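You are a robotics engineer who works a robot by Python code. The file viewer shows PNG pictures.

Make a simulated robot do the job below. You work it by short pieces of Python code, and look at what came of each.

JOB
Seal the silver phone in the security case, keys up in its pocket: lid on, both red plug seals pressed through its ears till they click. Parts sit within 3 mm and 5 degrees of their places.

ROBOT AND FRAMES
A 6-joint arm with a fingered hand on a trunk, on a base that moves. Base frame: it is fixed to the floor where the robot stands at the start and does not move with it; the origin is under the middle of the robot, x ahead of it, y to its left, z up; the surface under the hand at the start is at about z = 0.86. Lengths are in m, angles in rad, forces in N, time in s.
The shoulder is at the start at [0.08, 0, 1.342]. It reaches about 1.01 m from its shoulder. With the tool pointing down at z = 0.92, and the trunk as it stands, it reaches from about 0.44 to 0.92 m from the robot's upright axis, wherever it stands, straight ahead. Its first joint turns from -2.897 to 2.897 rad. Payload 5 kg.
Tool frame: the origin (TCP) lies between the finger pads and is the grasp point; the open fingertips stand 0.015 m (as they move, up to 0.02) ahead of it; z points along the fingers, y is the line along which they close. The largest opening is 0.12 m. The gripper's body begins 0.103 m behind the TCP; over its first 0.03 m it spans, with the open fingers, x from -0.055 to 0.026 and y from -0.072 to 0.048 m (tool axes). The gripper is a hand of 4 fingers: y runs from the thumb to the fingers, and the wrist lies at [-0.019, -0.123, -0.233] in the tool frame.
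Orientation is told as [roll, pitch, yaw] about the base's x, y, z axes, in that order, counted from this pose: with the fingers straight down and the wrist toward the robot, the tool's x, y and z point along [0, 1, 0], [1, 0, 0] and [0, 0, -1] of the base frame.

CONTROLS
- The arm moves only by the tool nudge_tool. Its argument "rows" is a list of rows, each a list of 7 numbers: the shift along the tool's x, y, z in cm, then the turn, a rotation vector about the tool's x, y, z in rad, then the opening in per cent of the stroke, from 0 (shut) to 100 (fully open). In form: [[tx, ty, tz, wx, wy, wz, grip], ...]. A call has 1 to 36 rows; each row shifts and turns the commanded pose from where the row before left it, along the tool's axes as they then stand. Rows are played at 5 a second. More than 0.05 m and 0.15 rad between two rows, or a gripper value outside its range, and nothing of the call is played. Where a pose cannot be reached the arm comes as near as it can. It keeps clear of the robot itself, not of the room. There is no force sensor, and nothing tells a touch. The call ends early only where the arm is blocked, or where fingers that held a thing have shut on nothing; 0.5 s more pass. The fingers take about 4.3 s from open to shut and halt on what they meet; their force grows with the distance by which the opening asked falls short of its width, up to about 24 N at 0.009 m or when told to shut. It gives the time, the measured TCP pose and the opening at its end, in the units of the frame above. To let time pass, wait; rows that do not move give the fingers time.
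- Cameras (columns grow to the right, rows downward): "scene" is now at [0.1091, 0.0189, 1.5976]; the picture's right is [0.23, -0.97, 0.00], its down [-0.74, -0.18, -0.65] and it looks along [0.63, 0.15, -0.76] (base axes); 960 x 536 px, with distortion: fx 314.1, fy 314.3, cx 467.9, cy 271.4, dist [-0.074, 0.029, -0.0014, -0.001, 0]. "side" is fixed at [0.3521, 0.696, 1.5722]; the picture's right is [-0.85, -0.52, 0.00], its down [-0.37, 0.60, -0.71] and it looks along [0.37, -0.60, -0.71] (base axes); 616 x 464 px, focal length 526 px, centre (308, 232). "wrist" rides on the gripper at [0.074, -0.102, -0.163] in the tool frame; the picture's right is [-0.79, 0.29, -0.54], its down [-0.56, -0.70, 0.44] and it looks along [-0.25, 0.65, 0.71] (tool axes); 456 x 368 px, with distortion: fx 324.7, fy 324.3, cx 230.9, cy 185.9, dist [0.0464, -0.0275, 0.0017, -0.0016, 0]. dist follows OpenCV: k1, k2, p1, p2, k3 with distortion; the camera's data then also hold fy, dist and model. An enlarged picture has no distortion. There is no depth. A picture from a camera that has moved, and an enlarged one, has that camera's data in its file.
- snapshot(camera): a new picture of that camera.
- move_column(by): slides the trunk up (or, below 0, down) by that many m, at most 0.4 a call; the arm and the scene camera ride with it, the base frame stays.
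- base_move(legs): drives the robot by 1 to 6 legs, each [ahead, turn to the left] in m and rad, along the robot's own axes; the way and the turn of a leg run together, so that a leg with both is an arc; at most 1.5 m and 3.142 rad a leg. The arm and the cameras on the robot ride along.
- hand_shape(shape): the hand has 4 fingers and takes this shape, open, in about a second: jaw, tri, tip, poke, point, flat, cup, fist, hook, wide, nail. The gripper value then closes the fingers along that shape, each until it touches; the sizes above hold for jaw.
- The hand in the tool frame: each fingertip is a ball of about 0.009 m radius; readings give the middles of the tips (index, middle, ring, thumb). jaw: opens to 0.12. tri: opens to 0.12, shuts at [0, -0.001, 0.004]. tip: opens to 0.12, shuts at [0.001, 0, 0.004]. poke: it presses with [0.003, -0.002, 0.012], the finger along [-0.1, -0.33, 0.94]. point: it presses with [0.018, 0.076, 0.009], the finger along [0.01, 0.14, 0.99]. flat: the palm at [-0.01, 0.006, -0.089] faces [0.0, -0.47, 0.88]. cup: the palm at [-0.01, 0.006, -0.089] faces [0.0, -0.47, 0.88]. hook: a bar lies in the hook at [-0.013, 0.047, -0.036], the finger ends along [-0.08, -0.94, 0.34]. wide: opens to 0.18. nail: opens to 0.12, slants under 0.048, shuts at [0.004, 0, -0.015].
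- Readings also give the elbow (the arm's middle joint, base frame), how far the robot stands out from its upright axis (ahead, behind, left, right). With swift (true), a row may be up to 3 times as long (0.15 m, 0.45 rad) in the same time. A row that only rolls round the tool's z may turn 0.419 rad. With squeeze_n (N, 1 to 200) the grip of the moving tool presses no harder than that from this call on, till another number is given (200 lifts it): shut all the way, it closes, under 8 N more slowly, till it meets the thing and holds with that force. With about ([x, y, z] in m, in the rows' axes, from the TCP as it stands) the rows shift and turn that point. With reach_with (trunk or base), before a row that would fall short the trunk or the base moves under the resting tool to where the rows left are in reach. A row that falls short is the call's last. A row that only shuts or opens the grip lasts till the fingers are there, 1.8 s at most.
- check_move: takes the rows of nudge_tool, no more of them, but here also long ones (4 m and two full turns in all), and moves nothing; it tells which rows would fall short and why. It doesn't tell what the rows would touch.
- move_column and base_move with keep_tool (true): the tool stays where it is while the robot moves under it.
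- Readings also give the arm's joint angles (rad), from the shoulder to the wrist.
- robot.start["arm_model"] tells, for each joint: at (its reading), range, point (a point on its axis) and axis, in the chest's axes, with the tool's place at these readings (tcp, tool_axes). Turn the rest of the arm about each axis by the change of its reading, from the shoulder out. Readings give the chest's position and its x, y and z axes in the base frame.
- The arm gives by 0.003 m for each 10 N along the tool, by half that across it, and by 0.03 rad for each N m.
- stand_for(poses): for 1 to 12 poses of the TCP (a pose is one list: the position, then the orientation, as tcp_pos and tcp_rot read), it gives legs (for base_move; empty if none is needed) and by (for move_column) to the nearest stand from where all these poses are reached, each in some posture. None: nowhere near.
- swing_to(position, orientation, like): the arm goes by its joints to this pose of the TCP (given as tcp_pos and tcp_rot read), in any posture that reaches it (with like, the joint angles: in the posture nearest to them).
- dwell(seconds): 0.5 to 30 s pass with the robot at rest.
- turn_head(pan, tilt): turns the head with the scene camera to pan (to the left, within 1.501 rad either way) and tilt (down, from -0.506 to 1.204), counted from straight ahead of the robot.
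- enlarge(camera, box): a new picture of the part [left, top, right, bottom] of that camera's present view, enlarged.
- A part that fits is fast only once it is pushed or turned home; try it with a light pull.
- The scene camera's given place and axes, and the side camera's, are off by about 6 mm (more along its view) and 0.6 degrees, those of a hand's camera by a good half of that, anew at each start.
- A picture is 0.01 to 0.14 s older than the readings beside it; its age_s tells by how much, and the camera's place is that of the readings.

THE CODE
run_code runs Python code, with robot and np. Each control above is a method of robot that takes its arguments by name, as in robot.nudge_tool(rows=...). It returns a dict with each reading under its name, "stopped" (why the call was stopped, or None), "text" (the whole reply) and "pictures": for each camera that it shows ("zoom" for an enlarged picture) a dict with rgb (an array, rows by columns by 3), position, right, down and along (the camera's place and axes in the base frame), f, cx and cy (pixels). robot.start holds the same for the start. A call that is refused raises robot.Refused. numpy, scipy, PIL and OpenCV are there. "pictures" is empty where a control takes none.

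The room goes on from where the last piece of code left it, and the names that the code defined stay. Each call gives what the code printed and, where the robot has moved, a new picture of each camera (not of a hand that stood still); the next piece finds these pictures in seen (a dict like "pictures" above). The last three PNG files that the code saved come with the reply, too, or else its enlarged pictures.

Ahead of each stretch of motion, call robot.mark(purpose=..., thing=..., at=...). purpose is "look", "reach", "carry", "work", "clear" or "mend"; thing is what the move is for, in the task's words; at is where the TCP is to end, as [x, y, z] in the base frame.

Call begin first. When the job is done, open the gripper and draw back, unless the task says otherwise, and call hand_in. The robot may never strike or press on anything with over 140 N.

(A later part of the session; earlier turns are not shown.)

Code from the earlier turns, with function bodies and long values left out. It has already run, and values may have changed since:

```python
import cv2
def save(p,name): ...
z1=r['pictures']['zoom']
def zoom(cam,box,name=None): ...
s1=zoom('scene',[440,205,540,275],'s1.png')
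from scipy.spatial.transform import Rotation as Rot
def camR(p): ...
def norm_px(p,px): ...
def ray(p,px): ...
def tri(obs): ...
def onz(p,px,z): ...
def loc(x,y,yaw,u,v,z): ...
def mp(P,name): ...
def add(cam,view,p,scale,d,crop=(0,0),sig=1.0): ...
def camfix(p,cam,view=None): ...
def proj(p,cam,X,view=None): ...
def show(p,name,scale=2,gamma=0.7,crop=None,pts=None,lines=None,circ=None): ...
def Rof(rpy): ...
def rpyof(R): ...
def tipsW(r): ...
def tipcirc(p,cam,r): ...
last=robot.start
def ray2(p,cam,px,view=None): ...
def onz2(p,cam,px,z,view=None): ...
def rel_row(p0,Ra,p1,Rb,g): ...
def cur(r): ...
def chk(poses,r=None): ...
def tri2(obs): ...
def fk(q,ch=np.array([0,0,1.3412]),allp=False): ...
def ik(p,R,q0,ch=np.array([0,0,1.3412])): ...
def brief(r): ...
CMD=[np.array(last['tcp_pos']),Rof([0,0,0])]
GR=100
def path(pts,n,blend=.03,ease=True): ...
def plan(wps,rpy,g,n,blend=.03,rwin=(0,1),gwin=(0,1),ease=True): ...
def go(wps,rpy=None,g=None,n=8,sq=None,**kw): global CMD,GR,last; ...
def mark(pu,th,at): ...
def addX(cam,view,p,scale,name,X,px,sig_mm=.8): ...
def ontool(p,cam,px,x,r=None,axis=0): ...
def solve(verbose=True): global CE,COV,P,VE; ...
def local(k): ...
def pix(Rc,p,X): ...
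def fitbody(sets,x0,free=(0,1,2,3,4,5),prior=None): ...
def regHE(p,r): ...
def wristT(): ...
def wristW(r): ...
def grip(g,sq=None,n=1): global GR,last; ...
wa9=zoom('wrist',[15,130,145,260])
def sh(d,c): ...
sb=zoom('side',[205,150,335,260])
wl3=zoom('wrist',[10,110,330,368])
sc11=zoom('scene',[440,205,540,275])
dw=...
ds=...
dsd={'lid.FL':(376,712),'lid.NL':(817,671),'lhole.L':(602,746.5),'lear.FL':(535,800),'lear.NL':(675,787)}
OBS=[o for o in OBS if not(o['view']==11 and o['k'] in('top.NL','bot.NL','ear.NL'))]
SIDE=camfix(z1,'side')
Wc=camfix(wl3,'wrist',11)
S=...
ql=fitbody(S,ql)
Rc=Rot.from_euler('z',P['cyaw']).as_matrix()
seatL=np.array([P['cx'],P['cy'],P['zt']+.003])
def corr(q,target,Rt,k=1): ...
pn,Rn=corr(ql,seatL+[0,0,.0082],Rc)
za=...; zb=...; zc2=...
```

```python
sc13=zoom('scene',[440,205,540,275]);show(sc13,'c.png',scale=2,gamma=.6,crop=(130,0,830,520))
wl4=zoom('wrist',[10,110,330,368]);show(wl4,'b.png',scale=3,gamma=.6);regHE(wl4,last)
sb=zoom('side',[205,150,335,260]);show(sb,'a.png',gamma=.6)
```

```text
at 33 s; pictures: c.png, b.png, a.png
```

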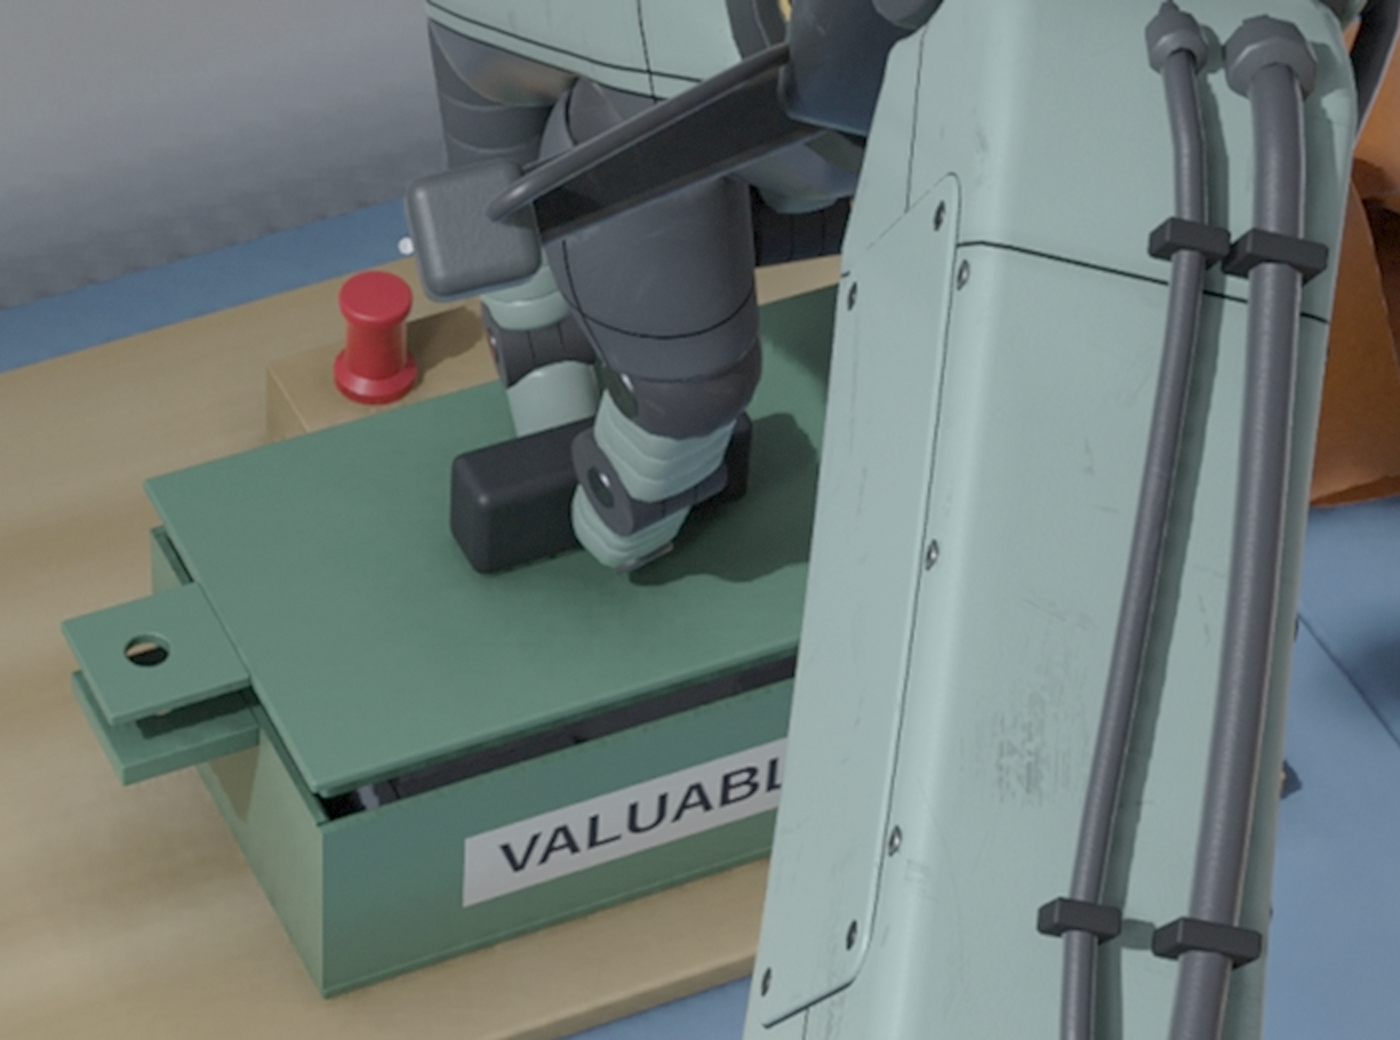

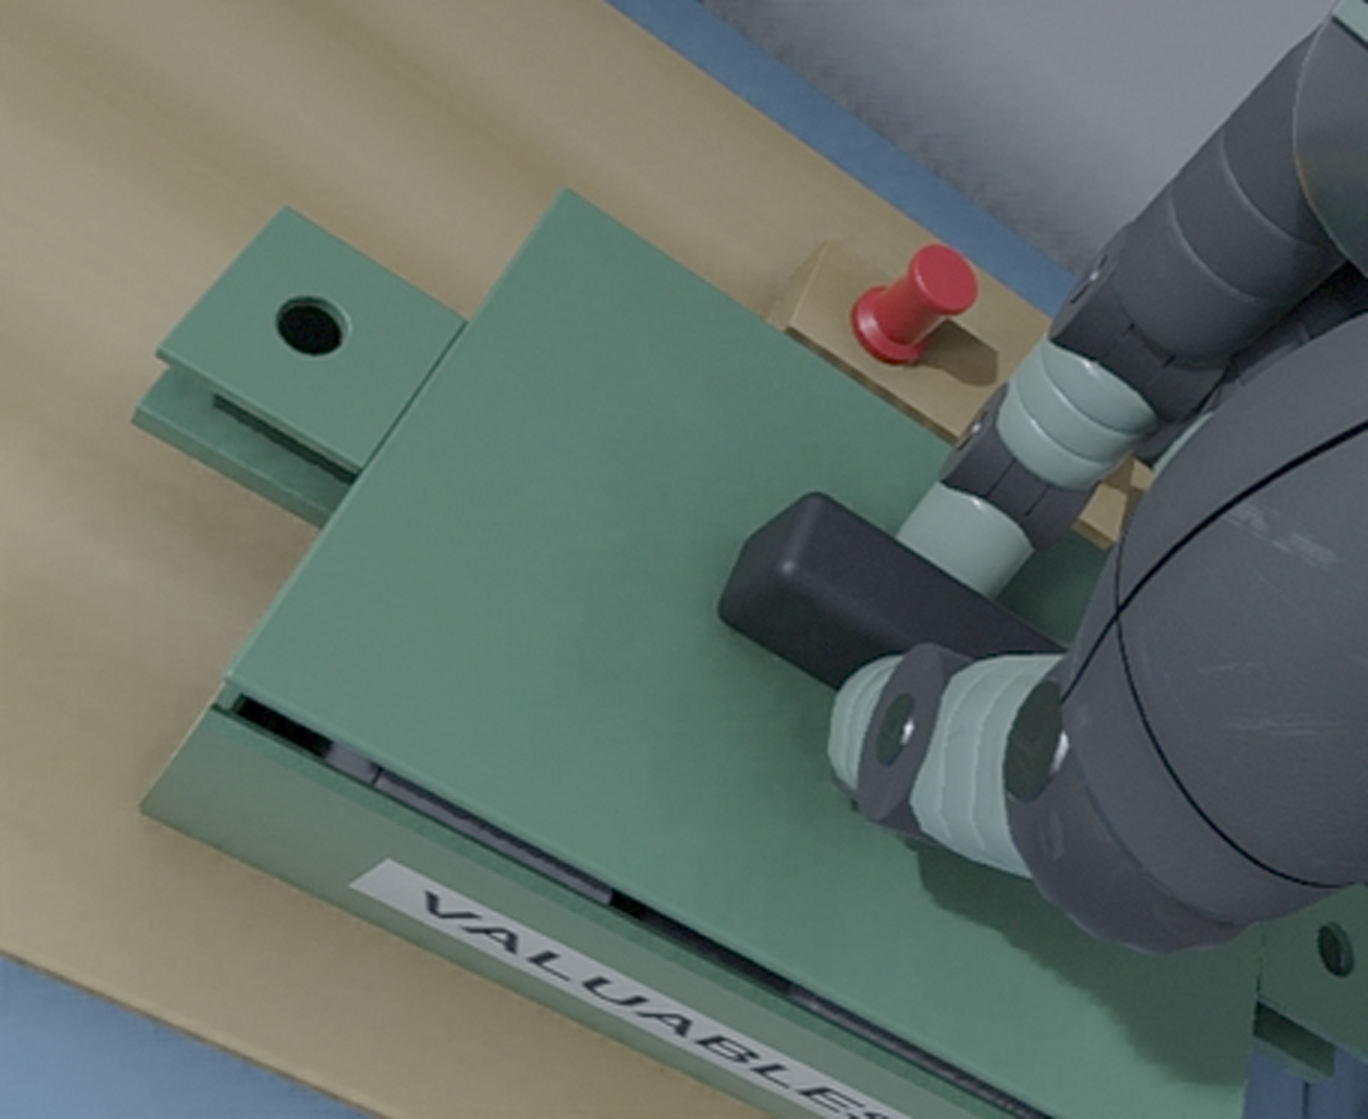

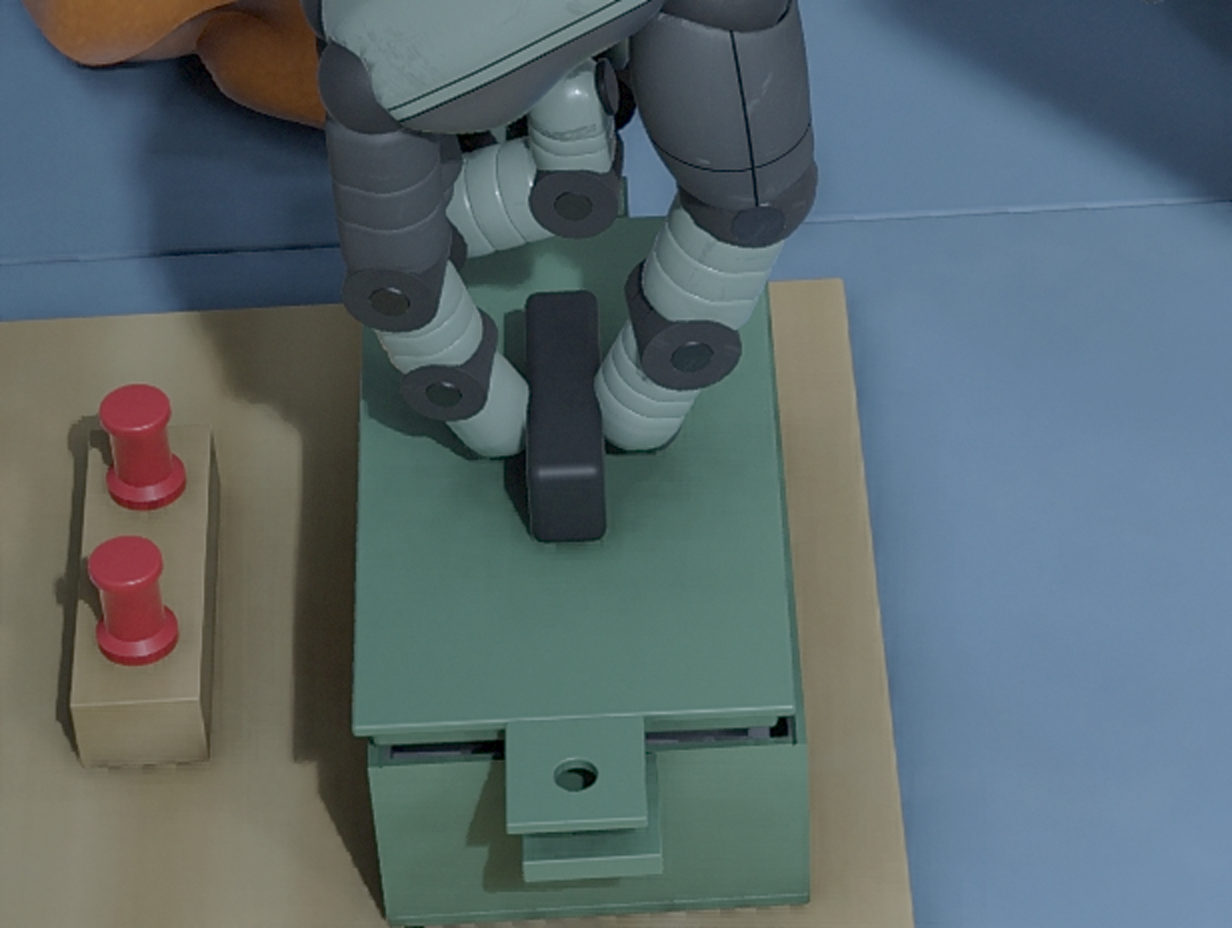

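```python
r13=last
add('wrist',13,za,3,{'ear.NL':(295,424),'top.NL':(402,914),'bot.NL':(297,1063)},sig=.7)
add('wrist',13,zb,2,{'ear.NR':(510,648)},sig=1)
add('wrist',13,wl4,3,{'seal.L':(944,277),'blk.FL':(829,241),'blk.NL':(788,329)},sig=.7)
solve(False);SIDE=camfix(z1,'side');print(VE[13])
Wc=camfix(za,'wrist',13)
ds=sh({'lid.FL':(145,482),'lid.NL':(316,787),'lhole.L':(146.5,649.5),'lear.FL':(62,623),'lear.NL':(111,717)},(260,0))
S=[(Wc,za,3,{'lear.FL':(528,110),'lear.NL':(330,333),'lhole.L':(572,300),'lid.FL':(969,81),'lid.NL':(435,851)}),(Wc,zb,2,{'lear.FR':(659,208),'lear.NR':(639,608),'lhole.R':(517,323.5)}),(camfix(sc11,'scene',12),sc11,2,ds),
 (SIDE,zc2,3,sh({'lid.FL':(69,227),'lid.NL':(1003,181),'lhole.L':(542,324.5),'lear.FL':(395,432),'lear.NL':(692,417)},(360,510)))]
ql=fitbody(S,ql)
Rc=Rot.from_euler('z',P['cyaw']).as_matrix();seatL=np.array([P['cx'],P['cy'],P['zt']+.003])
print((ql[:3]-seatL)@Rc,ql[3:]-[0,0,P['cyaw']])
print(za['position'],wl4['position'],wl3['position'])
```

```text
[ 0.0003  0.0008 -0.0005  0.0011  0.0005  0.0005]
fit [ 0.787   0.1321  0.9311 -0.0019 -0.0051  0.6237] sd [0.0931 0.0634 0.1147 0.8932 3.845  0.6321] res [ 0.3  0.3 -0.1  0.3 -0.1  0.1 -0.   0.1  0.7 -1.7 -0.3 -0.4 -0.5  1.1  0.6 -0.8 -0.2 -0.9 -0.6 -1.1  0.8  1.1 -0.1 -0.3  0.8  0.6  0.8 -0.7  0.5  0.1  0.1
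  1.   0.5 -0.   0.2  0.2]
[0.0017 0.0009 0.0086] [-0.0019 -0.0051 -0.0066]
[0.6561 0.1354 1.109 ] [0.6561 0.1354 1.109 ] [0.6604 0.1271 1.1178]
at 33 s; pictures: none, as the robot has not moved
```

```python
e=ql[:3]-seatL
r=go([CMD[0]+[-e[0]*.9,-e[1]*.9,-.0012]],Rot.from_euler('z',.005).as_matrix()@CMD[1],0,n=3)
za=zoom('wrist',[30,140,170,305]);show(za,'a.png',scale=3,gamma=.6)
zb=zoom('wrist',[275,300,360,368]);show(zb,'b.png',scale=2,gamma=.6)
zc2=zoom('side',[215,195,318,273]);show(zc2,'c.png',scale=3,gamma=.6,crop=(120,170,500,400))
```

```text
t 33.3 stopped None pos [0.7845, 0.1314, 0.9489] rot [-0.008, -0.022, 0.601] w 0.01 
 tips [[0.002, 0.0147, 0.0056], [-0.0001, -0.0142, 0.0031]] q [-0.072, 0.7, 0.0, 1.353, 0.316, -1.459, -0.471] chest [0.0006, 0.0006, 1.3411]
 cmd [0.7835 0.1305 0.9495] [-0.0061 -0.0163  0.604 ] err mm [ 1.0441  0.8615 -0.6099]
at 33 s; pictures: scene, wrist, side, a.png, b.png, c.png
```

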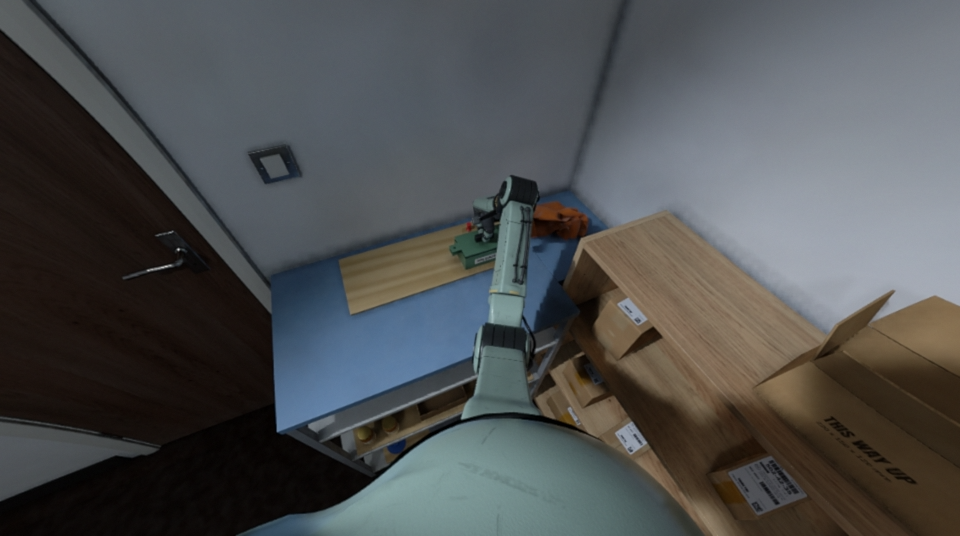

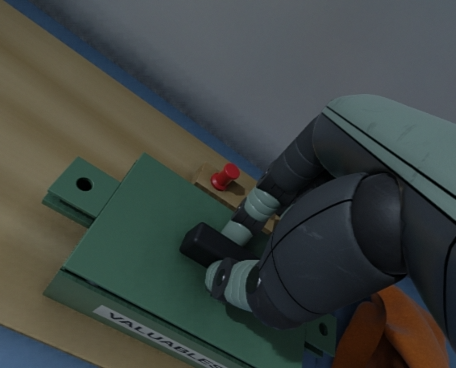

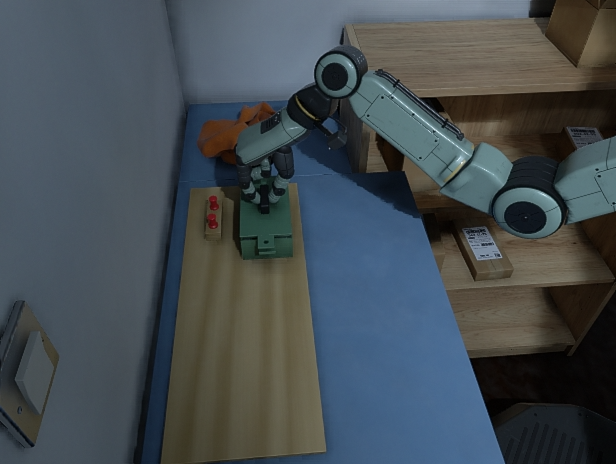

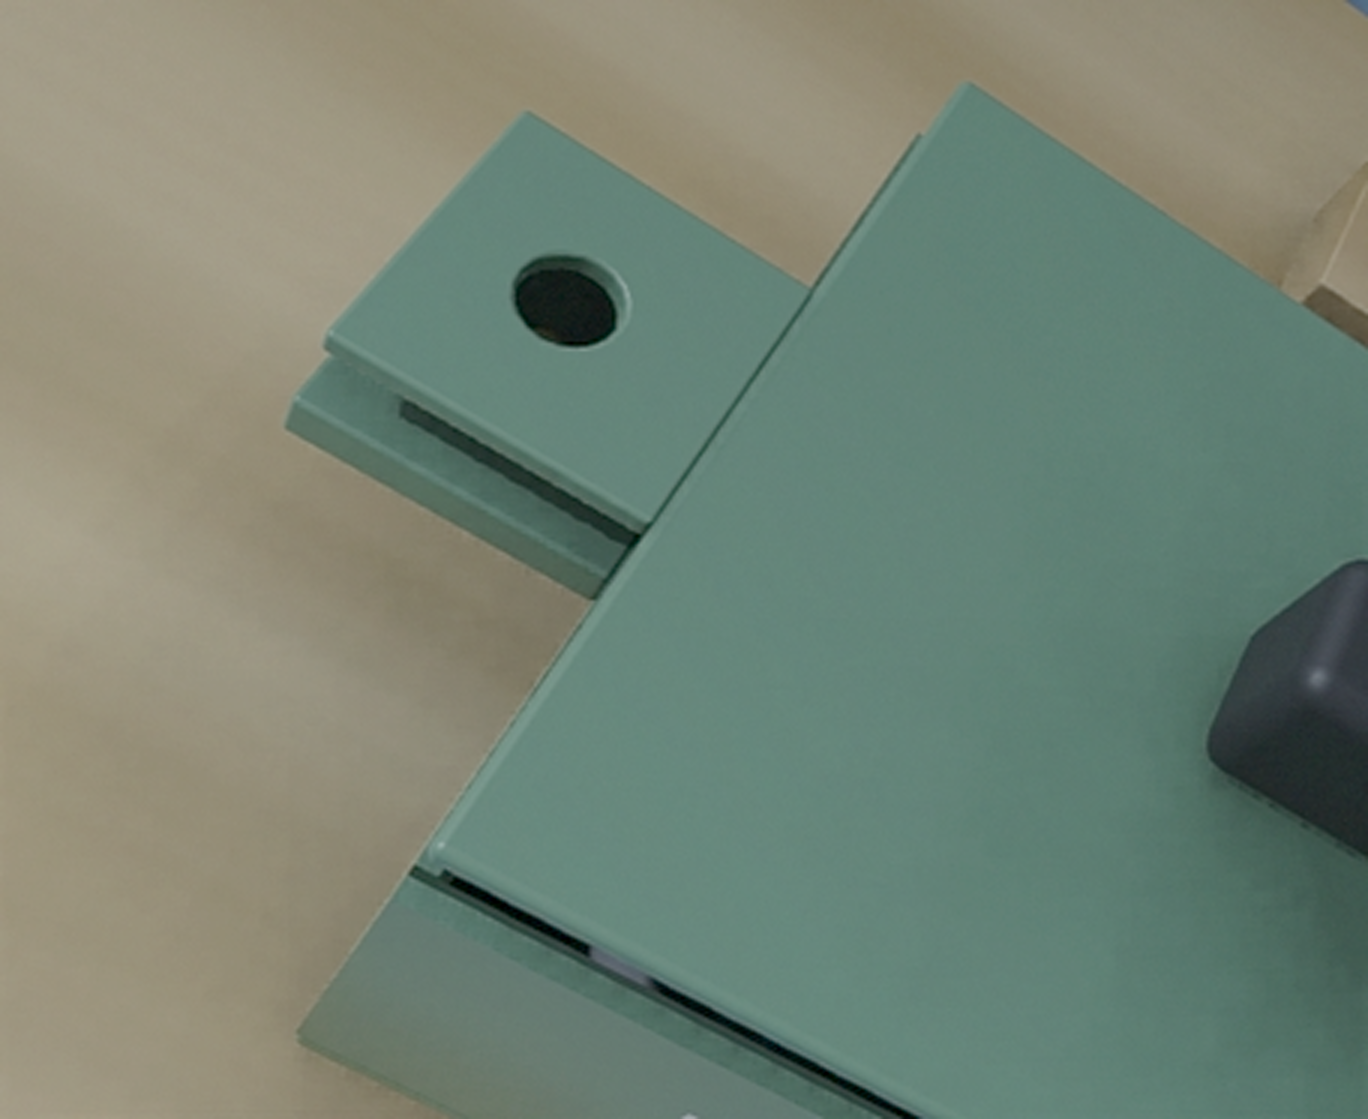

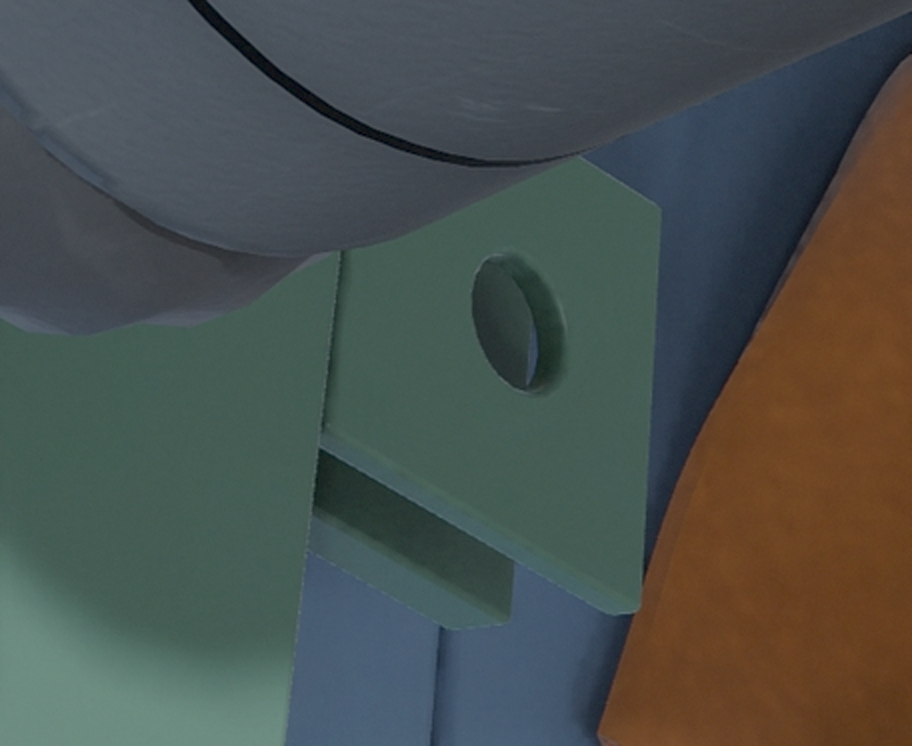

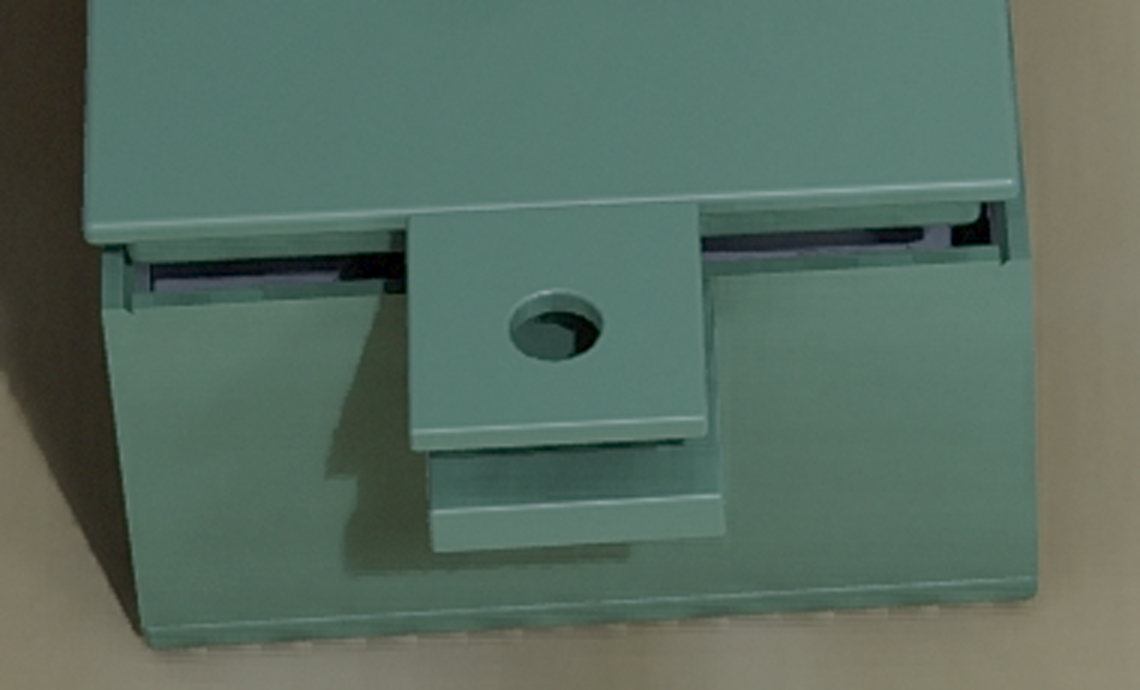

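```python
add('wrist',14,za,3,{'ear.NL':(295,400),'top.NL':(402,887),'bot.NL':(296,1041)},sig=.7)
add('wrist',14,zb,2,{'ear.NR':(510,623)},sig=1)
def redblobs(p,minarea=30):
    im=p['rgb'].astype(float);m=((im[...,0]>1.6*im[...,1]+8)&(im[...,0]>1.4*im[...,2])&(im[...,2]>.62*im[...,1])).astype(np.uint8);return m
wl5=zoom('wrist',[10,110,330,368]);regHE(wl5,last)
def track(pa,pb,px,scale,h=9,s=14):
    ga=cv2.resize(pa['rgb'],None,fx=scale,fy=scale,interpolation=cv2.INTER_CUBIC).astype(np.float32);gb=cv2.resize(pb['rgb'],None,fx=scale,fy=scale,interpolation=cv2.INTER_CUBIC).astype(np.float32)
    x,y=int(round(px[0])),int(round(px[1]));h=int(h*scale);s=int(s*scale)
    ga=np.pad(ga,((h+s,h+s),(h+s,h+s),(0,0)),'edge');gb=np.pad(gb,((h+s,h+s),(h+s,h+s),(0,0)),'edge');x+=h+s;y+=h+s
    m=cv2.matchTemplate(gb[y-h-s:y+h+s,x-h-s:x+h+s],ga[y-h:y+h,x-h:x+h],cv2.TM_CCOEFF_NORMED);_,v,_,l=cv2.minMaxLoc(m)
    return (px[0]+l[0]-s,px[1]+l[1]-s)
d={k:track(wl4,wl5,v,3,h=12) for k,v in {'seal.L':(944,277),'blk.FL':(829,241)}.items()};print(d)
add('wrist',14,wl5,3,d,sig=.7)
solve(False);SIDE=camfix(z1,'side');print(VE[14])
sc14=zoom('scene',[440,205,540,275])
ds2={k:track(sc13,sc14,v,2,h=7,s=8) for k,v in ds.items()};print(ds2)
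Wc=camfix(za,'wrist',14)
S=[(Wc,za,3,{'lear.FL':(528,111),'lear.NL':(330,334),'lhole.L':(572,301),'lid.FL':(969,81),'lid.NL':(435,851)}),(Wc,zb,2,{'lear.FR':(661,207),'lear.NR':(641,608),'lhole.R':(519,323)}),(camfix(sc11,'scene',12),sc11,2,ds2),
 (SIDE,zc2,3,sh({'lid.FL':(83,227),'lid.NL':(1017,180),'lhole.L':(556,325),'lear.FL':(410,432),'lear.NL':(707,417)},(360,510)))]
ql=fitbody(S,ql)
Rc=Rot.from_euler('z',P['cyaw']).as_matrix();seatL=np.array([P['cx'],P['cy'],P['zt']+.003])
print((ql[:3]-seatL)@Rc,ql[3:]-[0,0,P['cyaw']])
show(sc14,'c.png',scale=2,gamma=.6,crop=(130,200,530,520))
```

```text
{'seal.L': (944, 268), 'blk.FL': (829, 233)}
[-0.0001  0.0007  0.0002  0.0014  0.0001 -0.0002]
{'lid.FL': (413, 489), 'lid.NL': (584, 795), 'lhole.L': (406.5, 644.5), 'lear.FL': (330, 631), 'lear.NL': (379, 725)}
fit [ 0.7866  0.1306  0.9303 -0.0037 -0.0053  0.624 ] sd [0.0931 0.0634 0.1147 0.895  3.8528 0.6333] res [ 0.2 -0.2 -0.2 -0.3 -0.2 -0.5 -0.1 -0.1  0.4 -2.2 -0.2 -0.2 -0.4  0.9  0.5 -0.9 -0.6 -1.2 -0.7 -1.7  4.6  7.  -0.3 -0.9  0.6  0.1  0.9 -1.   0.1  0.2  0.
  0.5  0.3 -0.3 -0.3 -0.1]
[ 0.0005 -0.0002  0.0077] [-0.0037 -0.0053 -0.0063]
at 33 s; pictures: c.png
```

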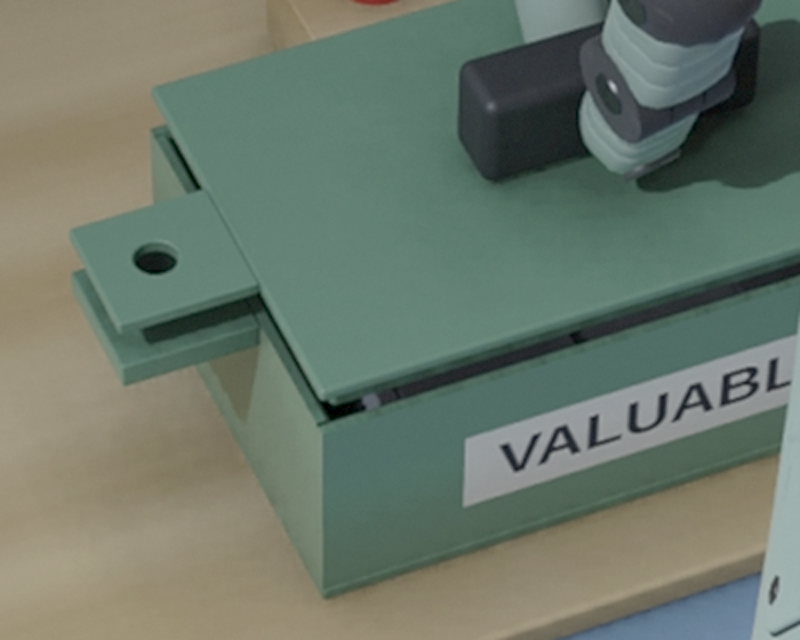

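```python
Uc,Vc=Rc[:,0],Rc[:,1]
p1=CMD[0]-.00045*Uc+[0,0,-.0004]
def multi(segs,sq=None):
    global CMD,GR,last
    rows=[];sv=(list(CMD),GR)
    for wps,R,g,n,kw in segs:
        g=GR if g is None else g
        rr,p,R=plan(wps,R,g,n,**kw);rows+=rr;CMD=[p,R];GR=g
    try: r=robot.nudge_tool(rows=rows,**({'squeeze_n':sq} if sq else {}))
    except Exception: CMD,GR=sv;raise
    last=r;brief(r);print(' cmd',CMD[0],rpyof(CMD[1]),'err mm',(np.array(r['tcp_pos'])-CMD[0])*1000);return r
r=multi([([p1],Rot.from_euler('z',.005).as_matrix()@CMD[1],0,2,{}),([p1+[0,0,-.008]],None,0,5,{})])
za=zoom('wrist',[30,140,170,305]);show(za,'a.png',scale=3,gamma=.6)
zb=zoom('wrist',[275,300,360,368]);show(zb,'b.png',scale=2,gamma=.6)
zc2=zoom('side',[215,195,318,273]);show(zc2,'c.png',scale=3,gamma=.6,crop=(120,170,500,400))
```

```text
t 34.9 stopped None pos [0.784, 0.1299, 0.9397] rot [-0.008, -0.022, 0.61] w 0.01 
 tips [[0.002, 0.0147, 0.0056], [0.001, -0.0145, 0.0029]] q [-0.07, 0.695, 0.0, 1.339, 0.323, -1.443, -0.487] chest [0.0006, 0.0006, 1.3412]
 cmd [0.7831 0.1303 0.9411] [-0.0061 -0.0163  0.609 ] err mm [ 0.9076 -0.3733 -1.4099]
at 35 s; pictures: scene, wrist, side, a.png, b.png, c.png
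```

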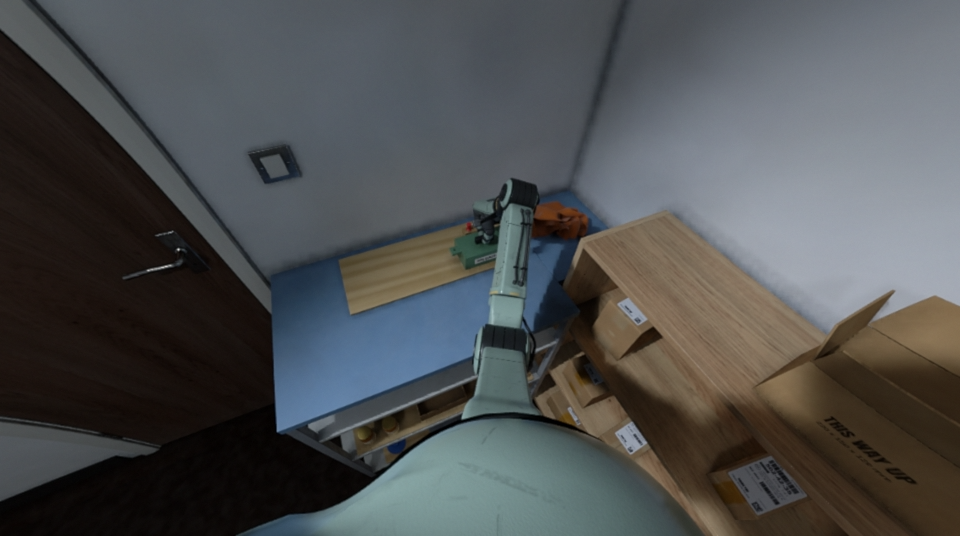

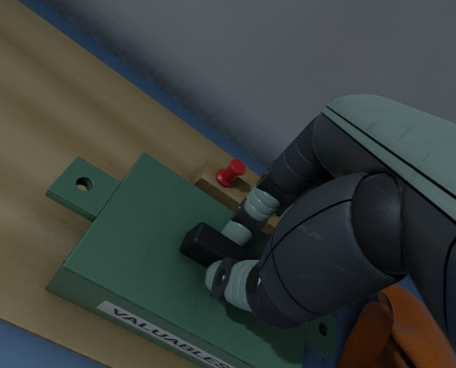

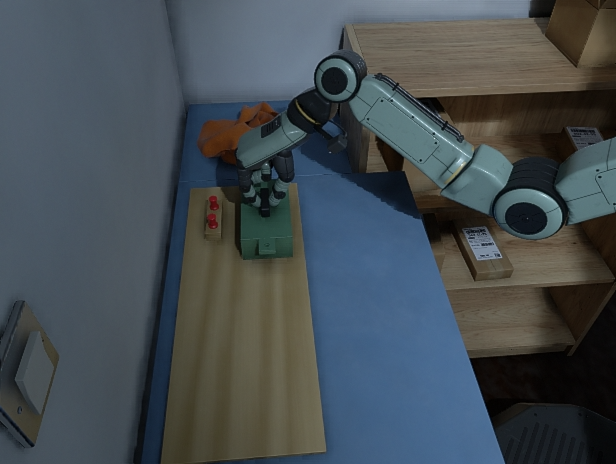

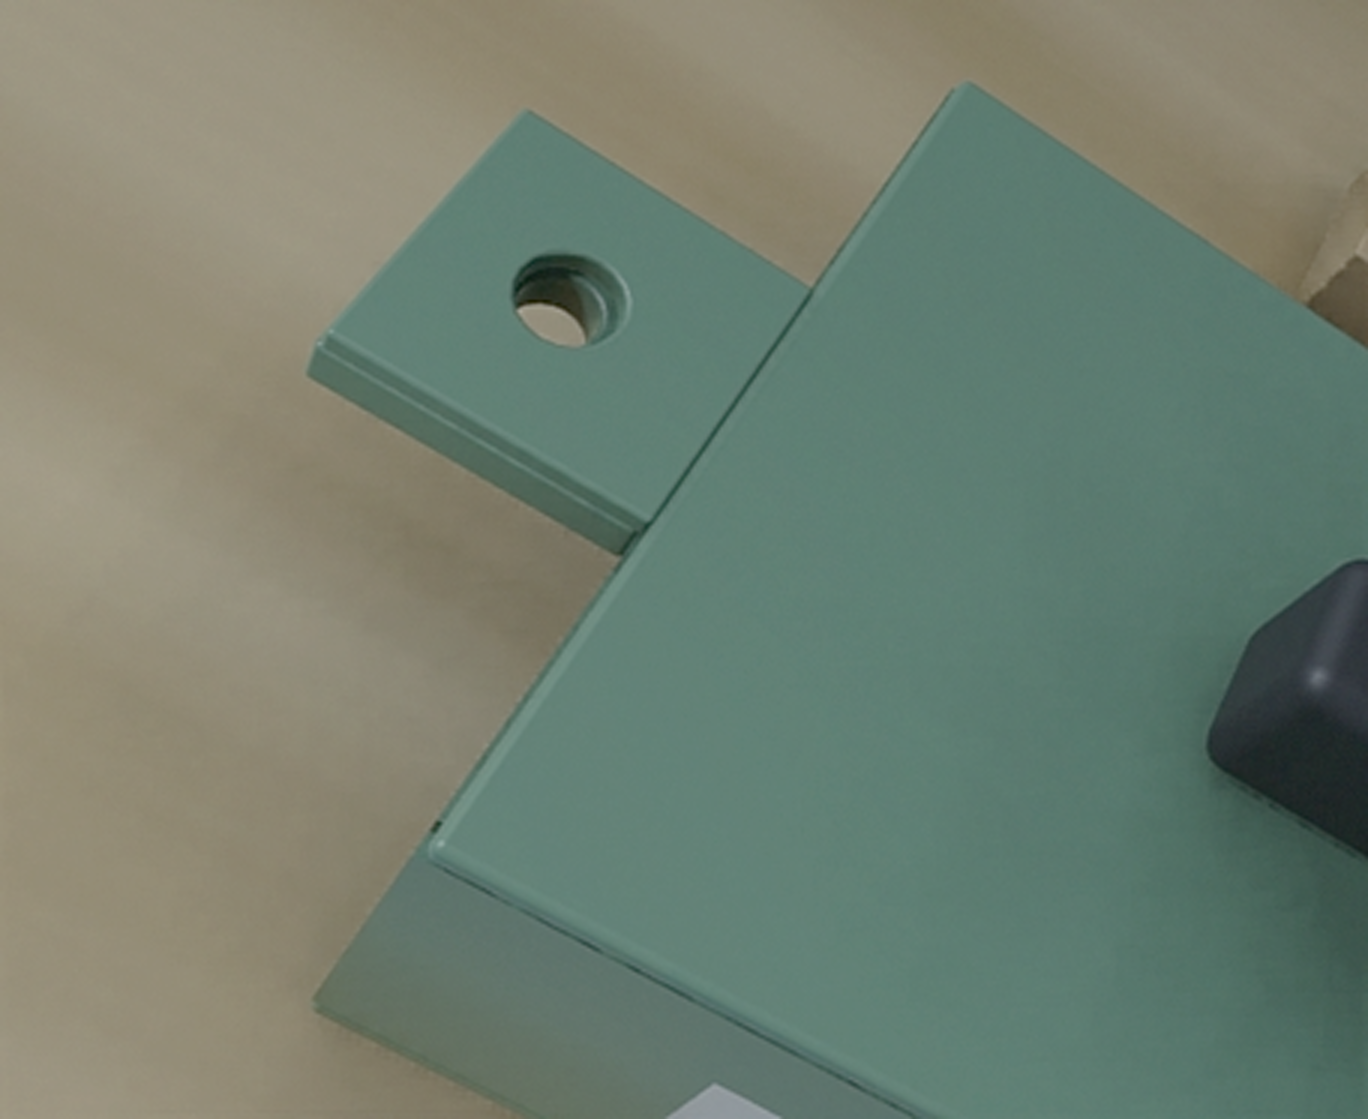

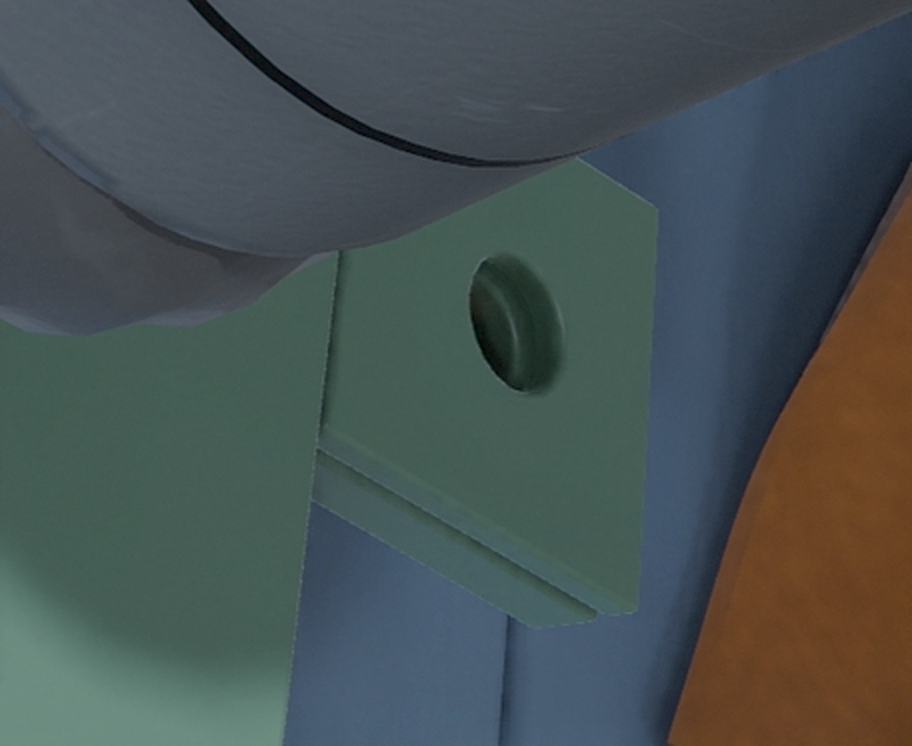

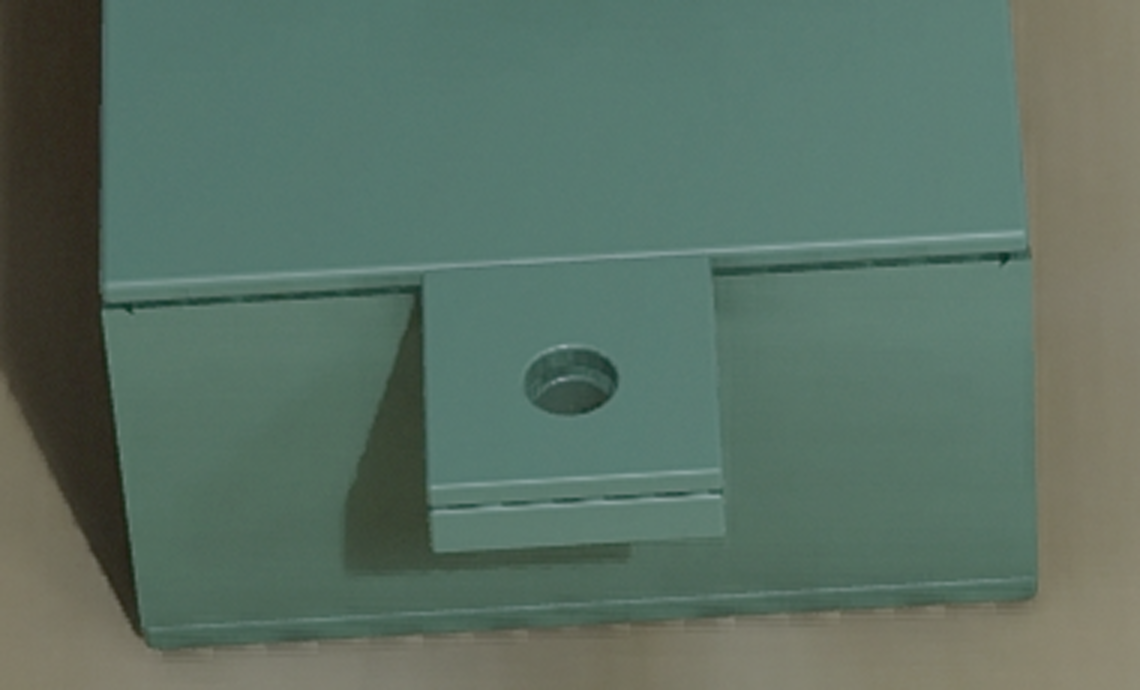

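```python
Rs=Rof([0,-.06,.5])
sRp,sLp=mp(P,'seal.R'),mp(P,'seal.L');hRp,hLp=mp(P,'hole.R'),mp(P,'hole.L');print(sRp,sLp,hRp,hLp,P['bz'])
for yaw in(.6,.5,.4):
    Y=[0,-.06,yaw]
    print(yaw,chk([(CMD[0]+[0,0,.04],Y),(sRp+[0,0,.05],Y),(sRp+[0,0,-.01],Y),(sRp+[0,0,.06],Y),(hRp+[0,0,.05],Y),(hRp+[0,0,.01],Y)])['text'].split('\n')[0],ik(sRp+[0,0,-.008],Rof(Y),np.array(last['joint angles'])))
# seal profile from the close wrist view
W7=camfix(wa9,'wrist',7)
def ring(c,r,ax=np.array([0,0,1.]),n=40):
    a=np.cross(ax,[1,0,0]);a/=np.linalg.norm(a);b=np.cross(ax,a);t=np.linspace(0,2*np.pi,n+1)[:,None];return c+r*(a*np.cos(t)+b*np.sin(t))
prof=[(0,.009),(.0022,.009),(.0048,.0064),(.0195,.0064),(.0215,.0079),(.0235,.0079)]
def rl(Rc_,p,base,prof,ax=np.array([0,0,1.])):
    L=[]
    for h,rr in prof:
        q_=pix(Rc_,p,ring(base+ax*h,rr,ax));L+=list(zip(q_[:-1],q_[1:]))
    return L
L=[]
for s_ in(sRp,sLp):L+=rl(W7,wa9,np.r_[s_[:2],P['bz']],prof)
show(wa9,'a.png',scale=3,gamma=.6,lines=L)
S2=camfix(s1,'scene',2);L=[]
for s_ in(sRp,):L+=rl(S2,s1,np.r_[s_[:2],P['bz']],prof)
show(s1,'b.png',scale=6,gamma=.6,lines=L,crop=(280,90,470,220))
```

```text
[0.8909 0.1544 0.913 ] [0.8612 0.1946 0.913 ] [0.8427 0.0529 0.9189] [0.7295 0.2079 0.9189] 0.8890497014671317
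0.6 every row is in reach (array([-0.0862,  1.0505, -0.    ,  0.5093,  0.3996, -0.9604, -0.6431]), np.float64(5.262667166799288e-10))
0.5 every row is in reach (array([-0.1023,  0.9965, -0.    ,  0.6217,  0.3084, -0.9749, -0.4862]), np.float64(7.6402533130378e-13))
0.4 every row is in reach (array([-0.1198,  0.9607,  0.    ,  0.6951,  0.2176, -0.9808, -0.3379]), np.float64(3.4974645762745536e-08))
at 35 s; pictures: scene, wrist, side, a.png, b.png
```

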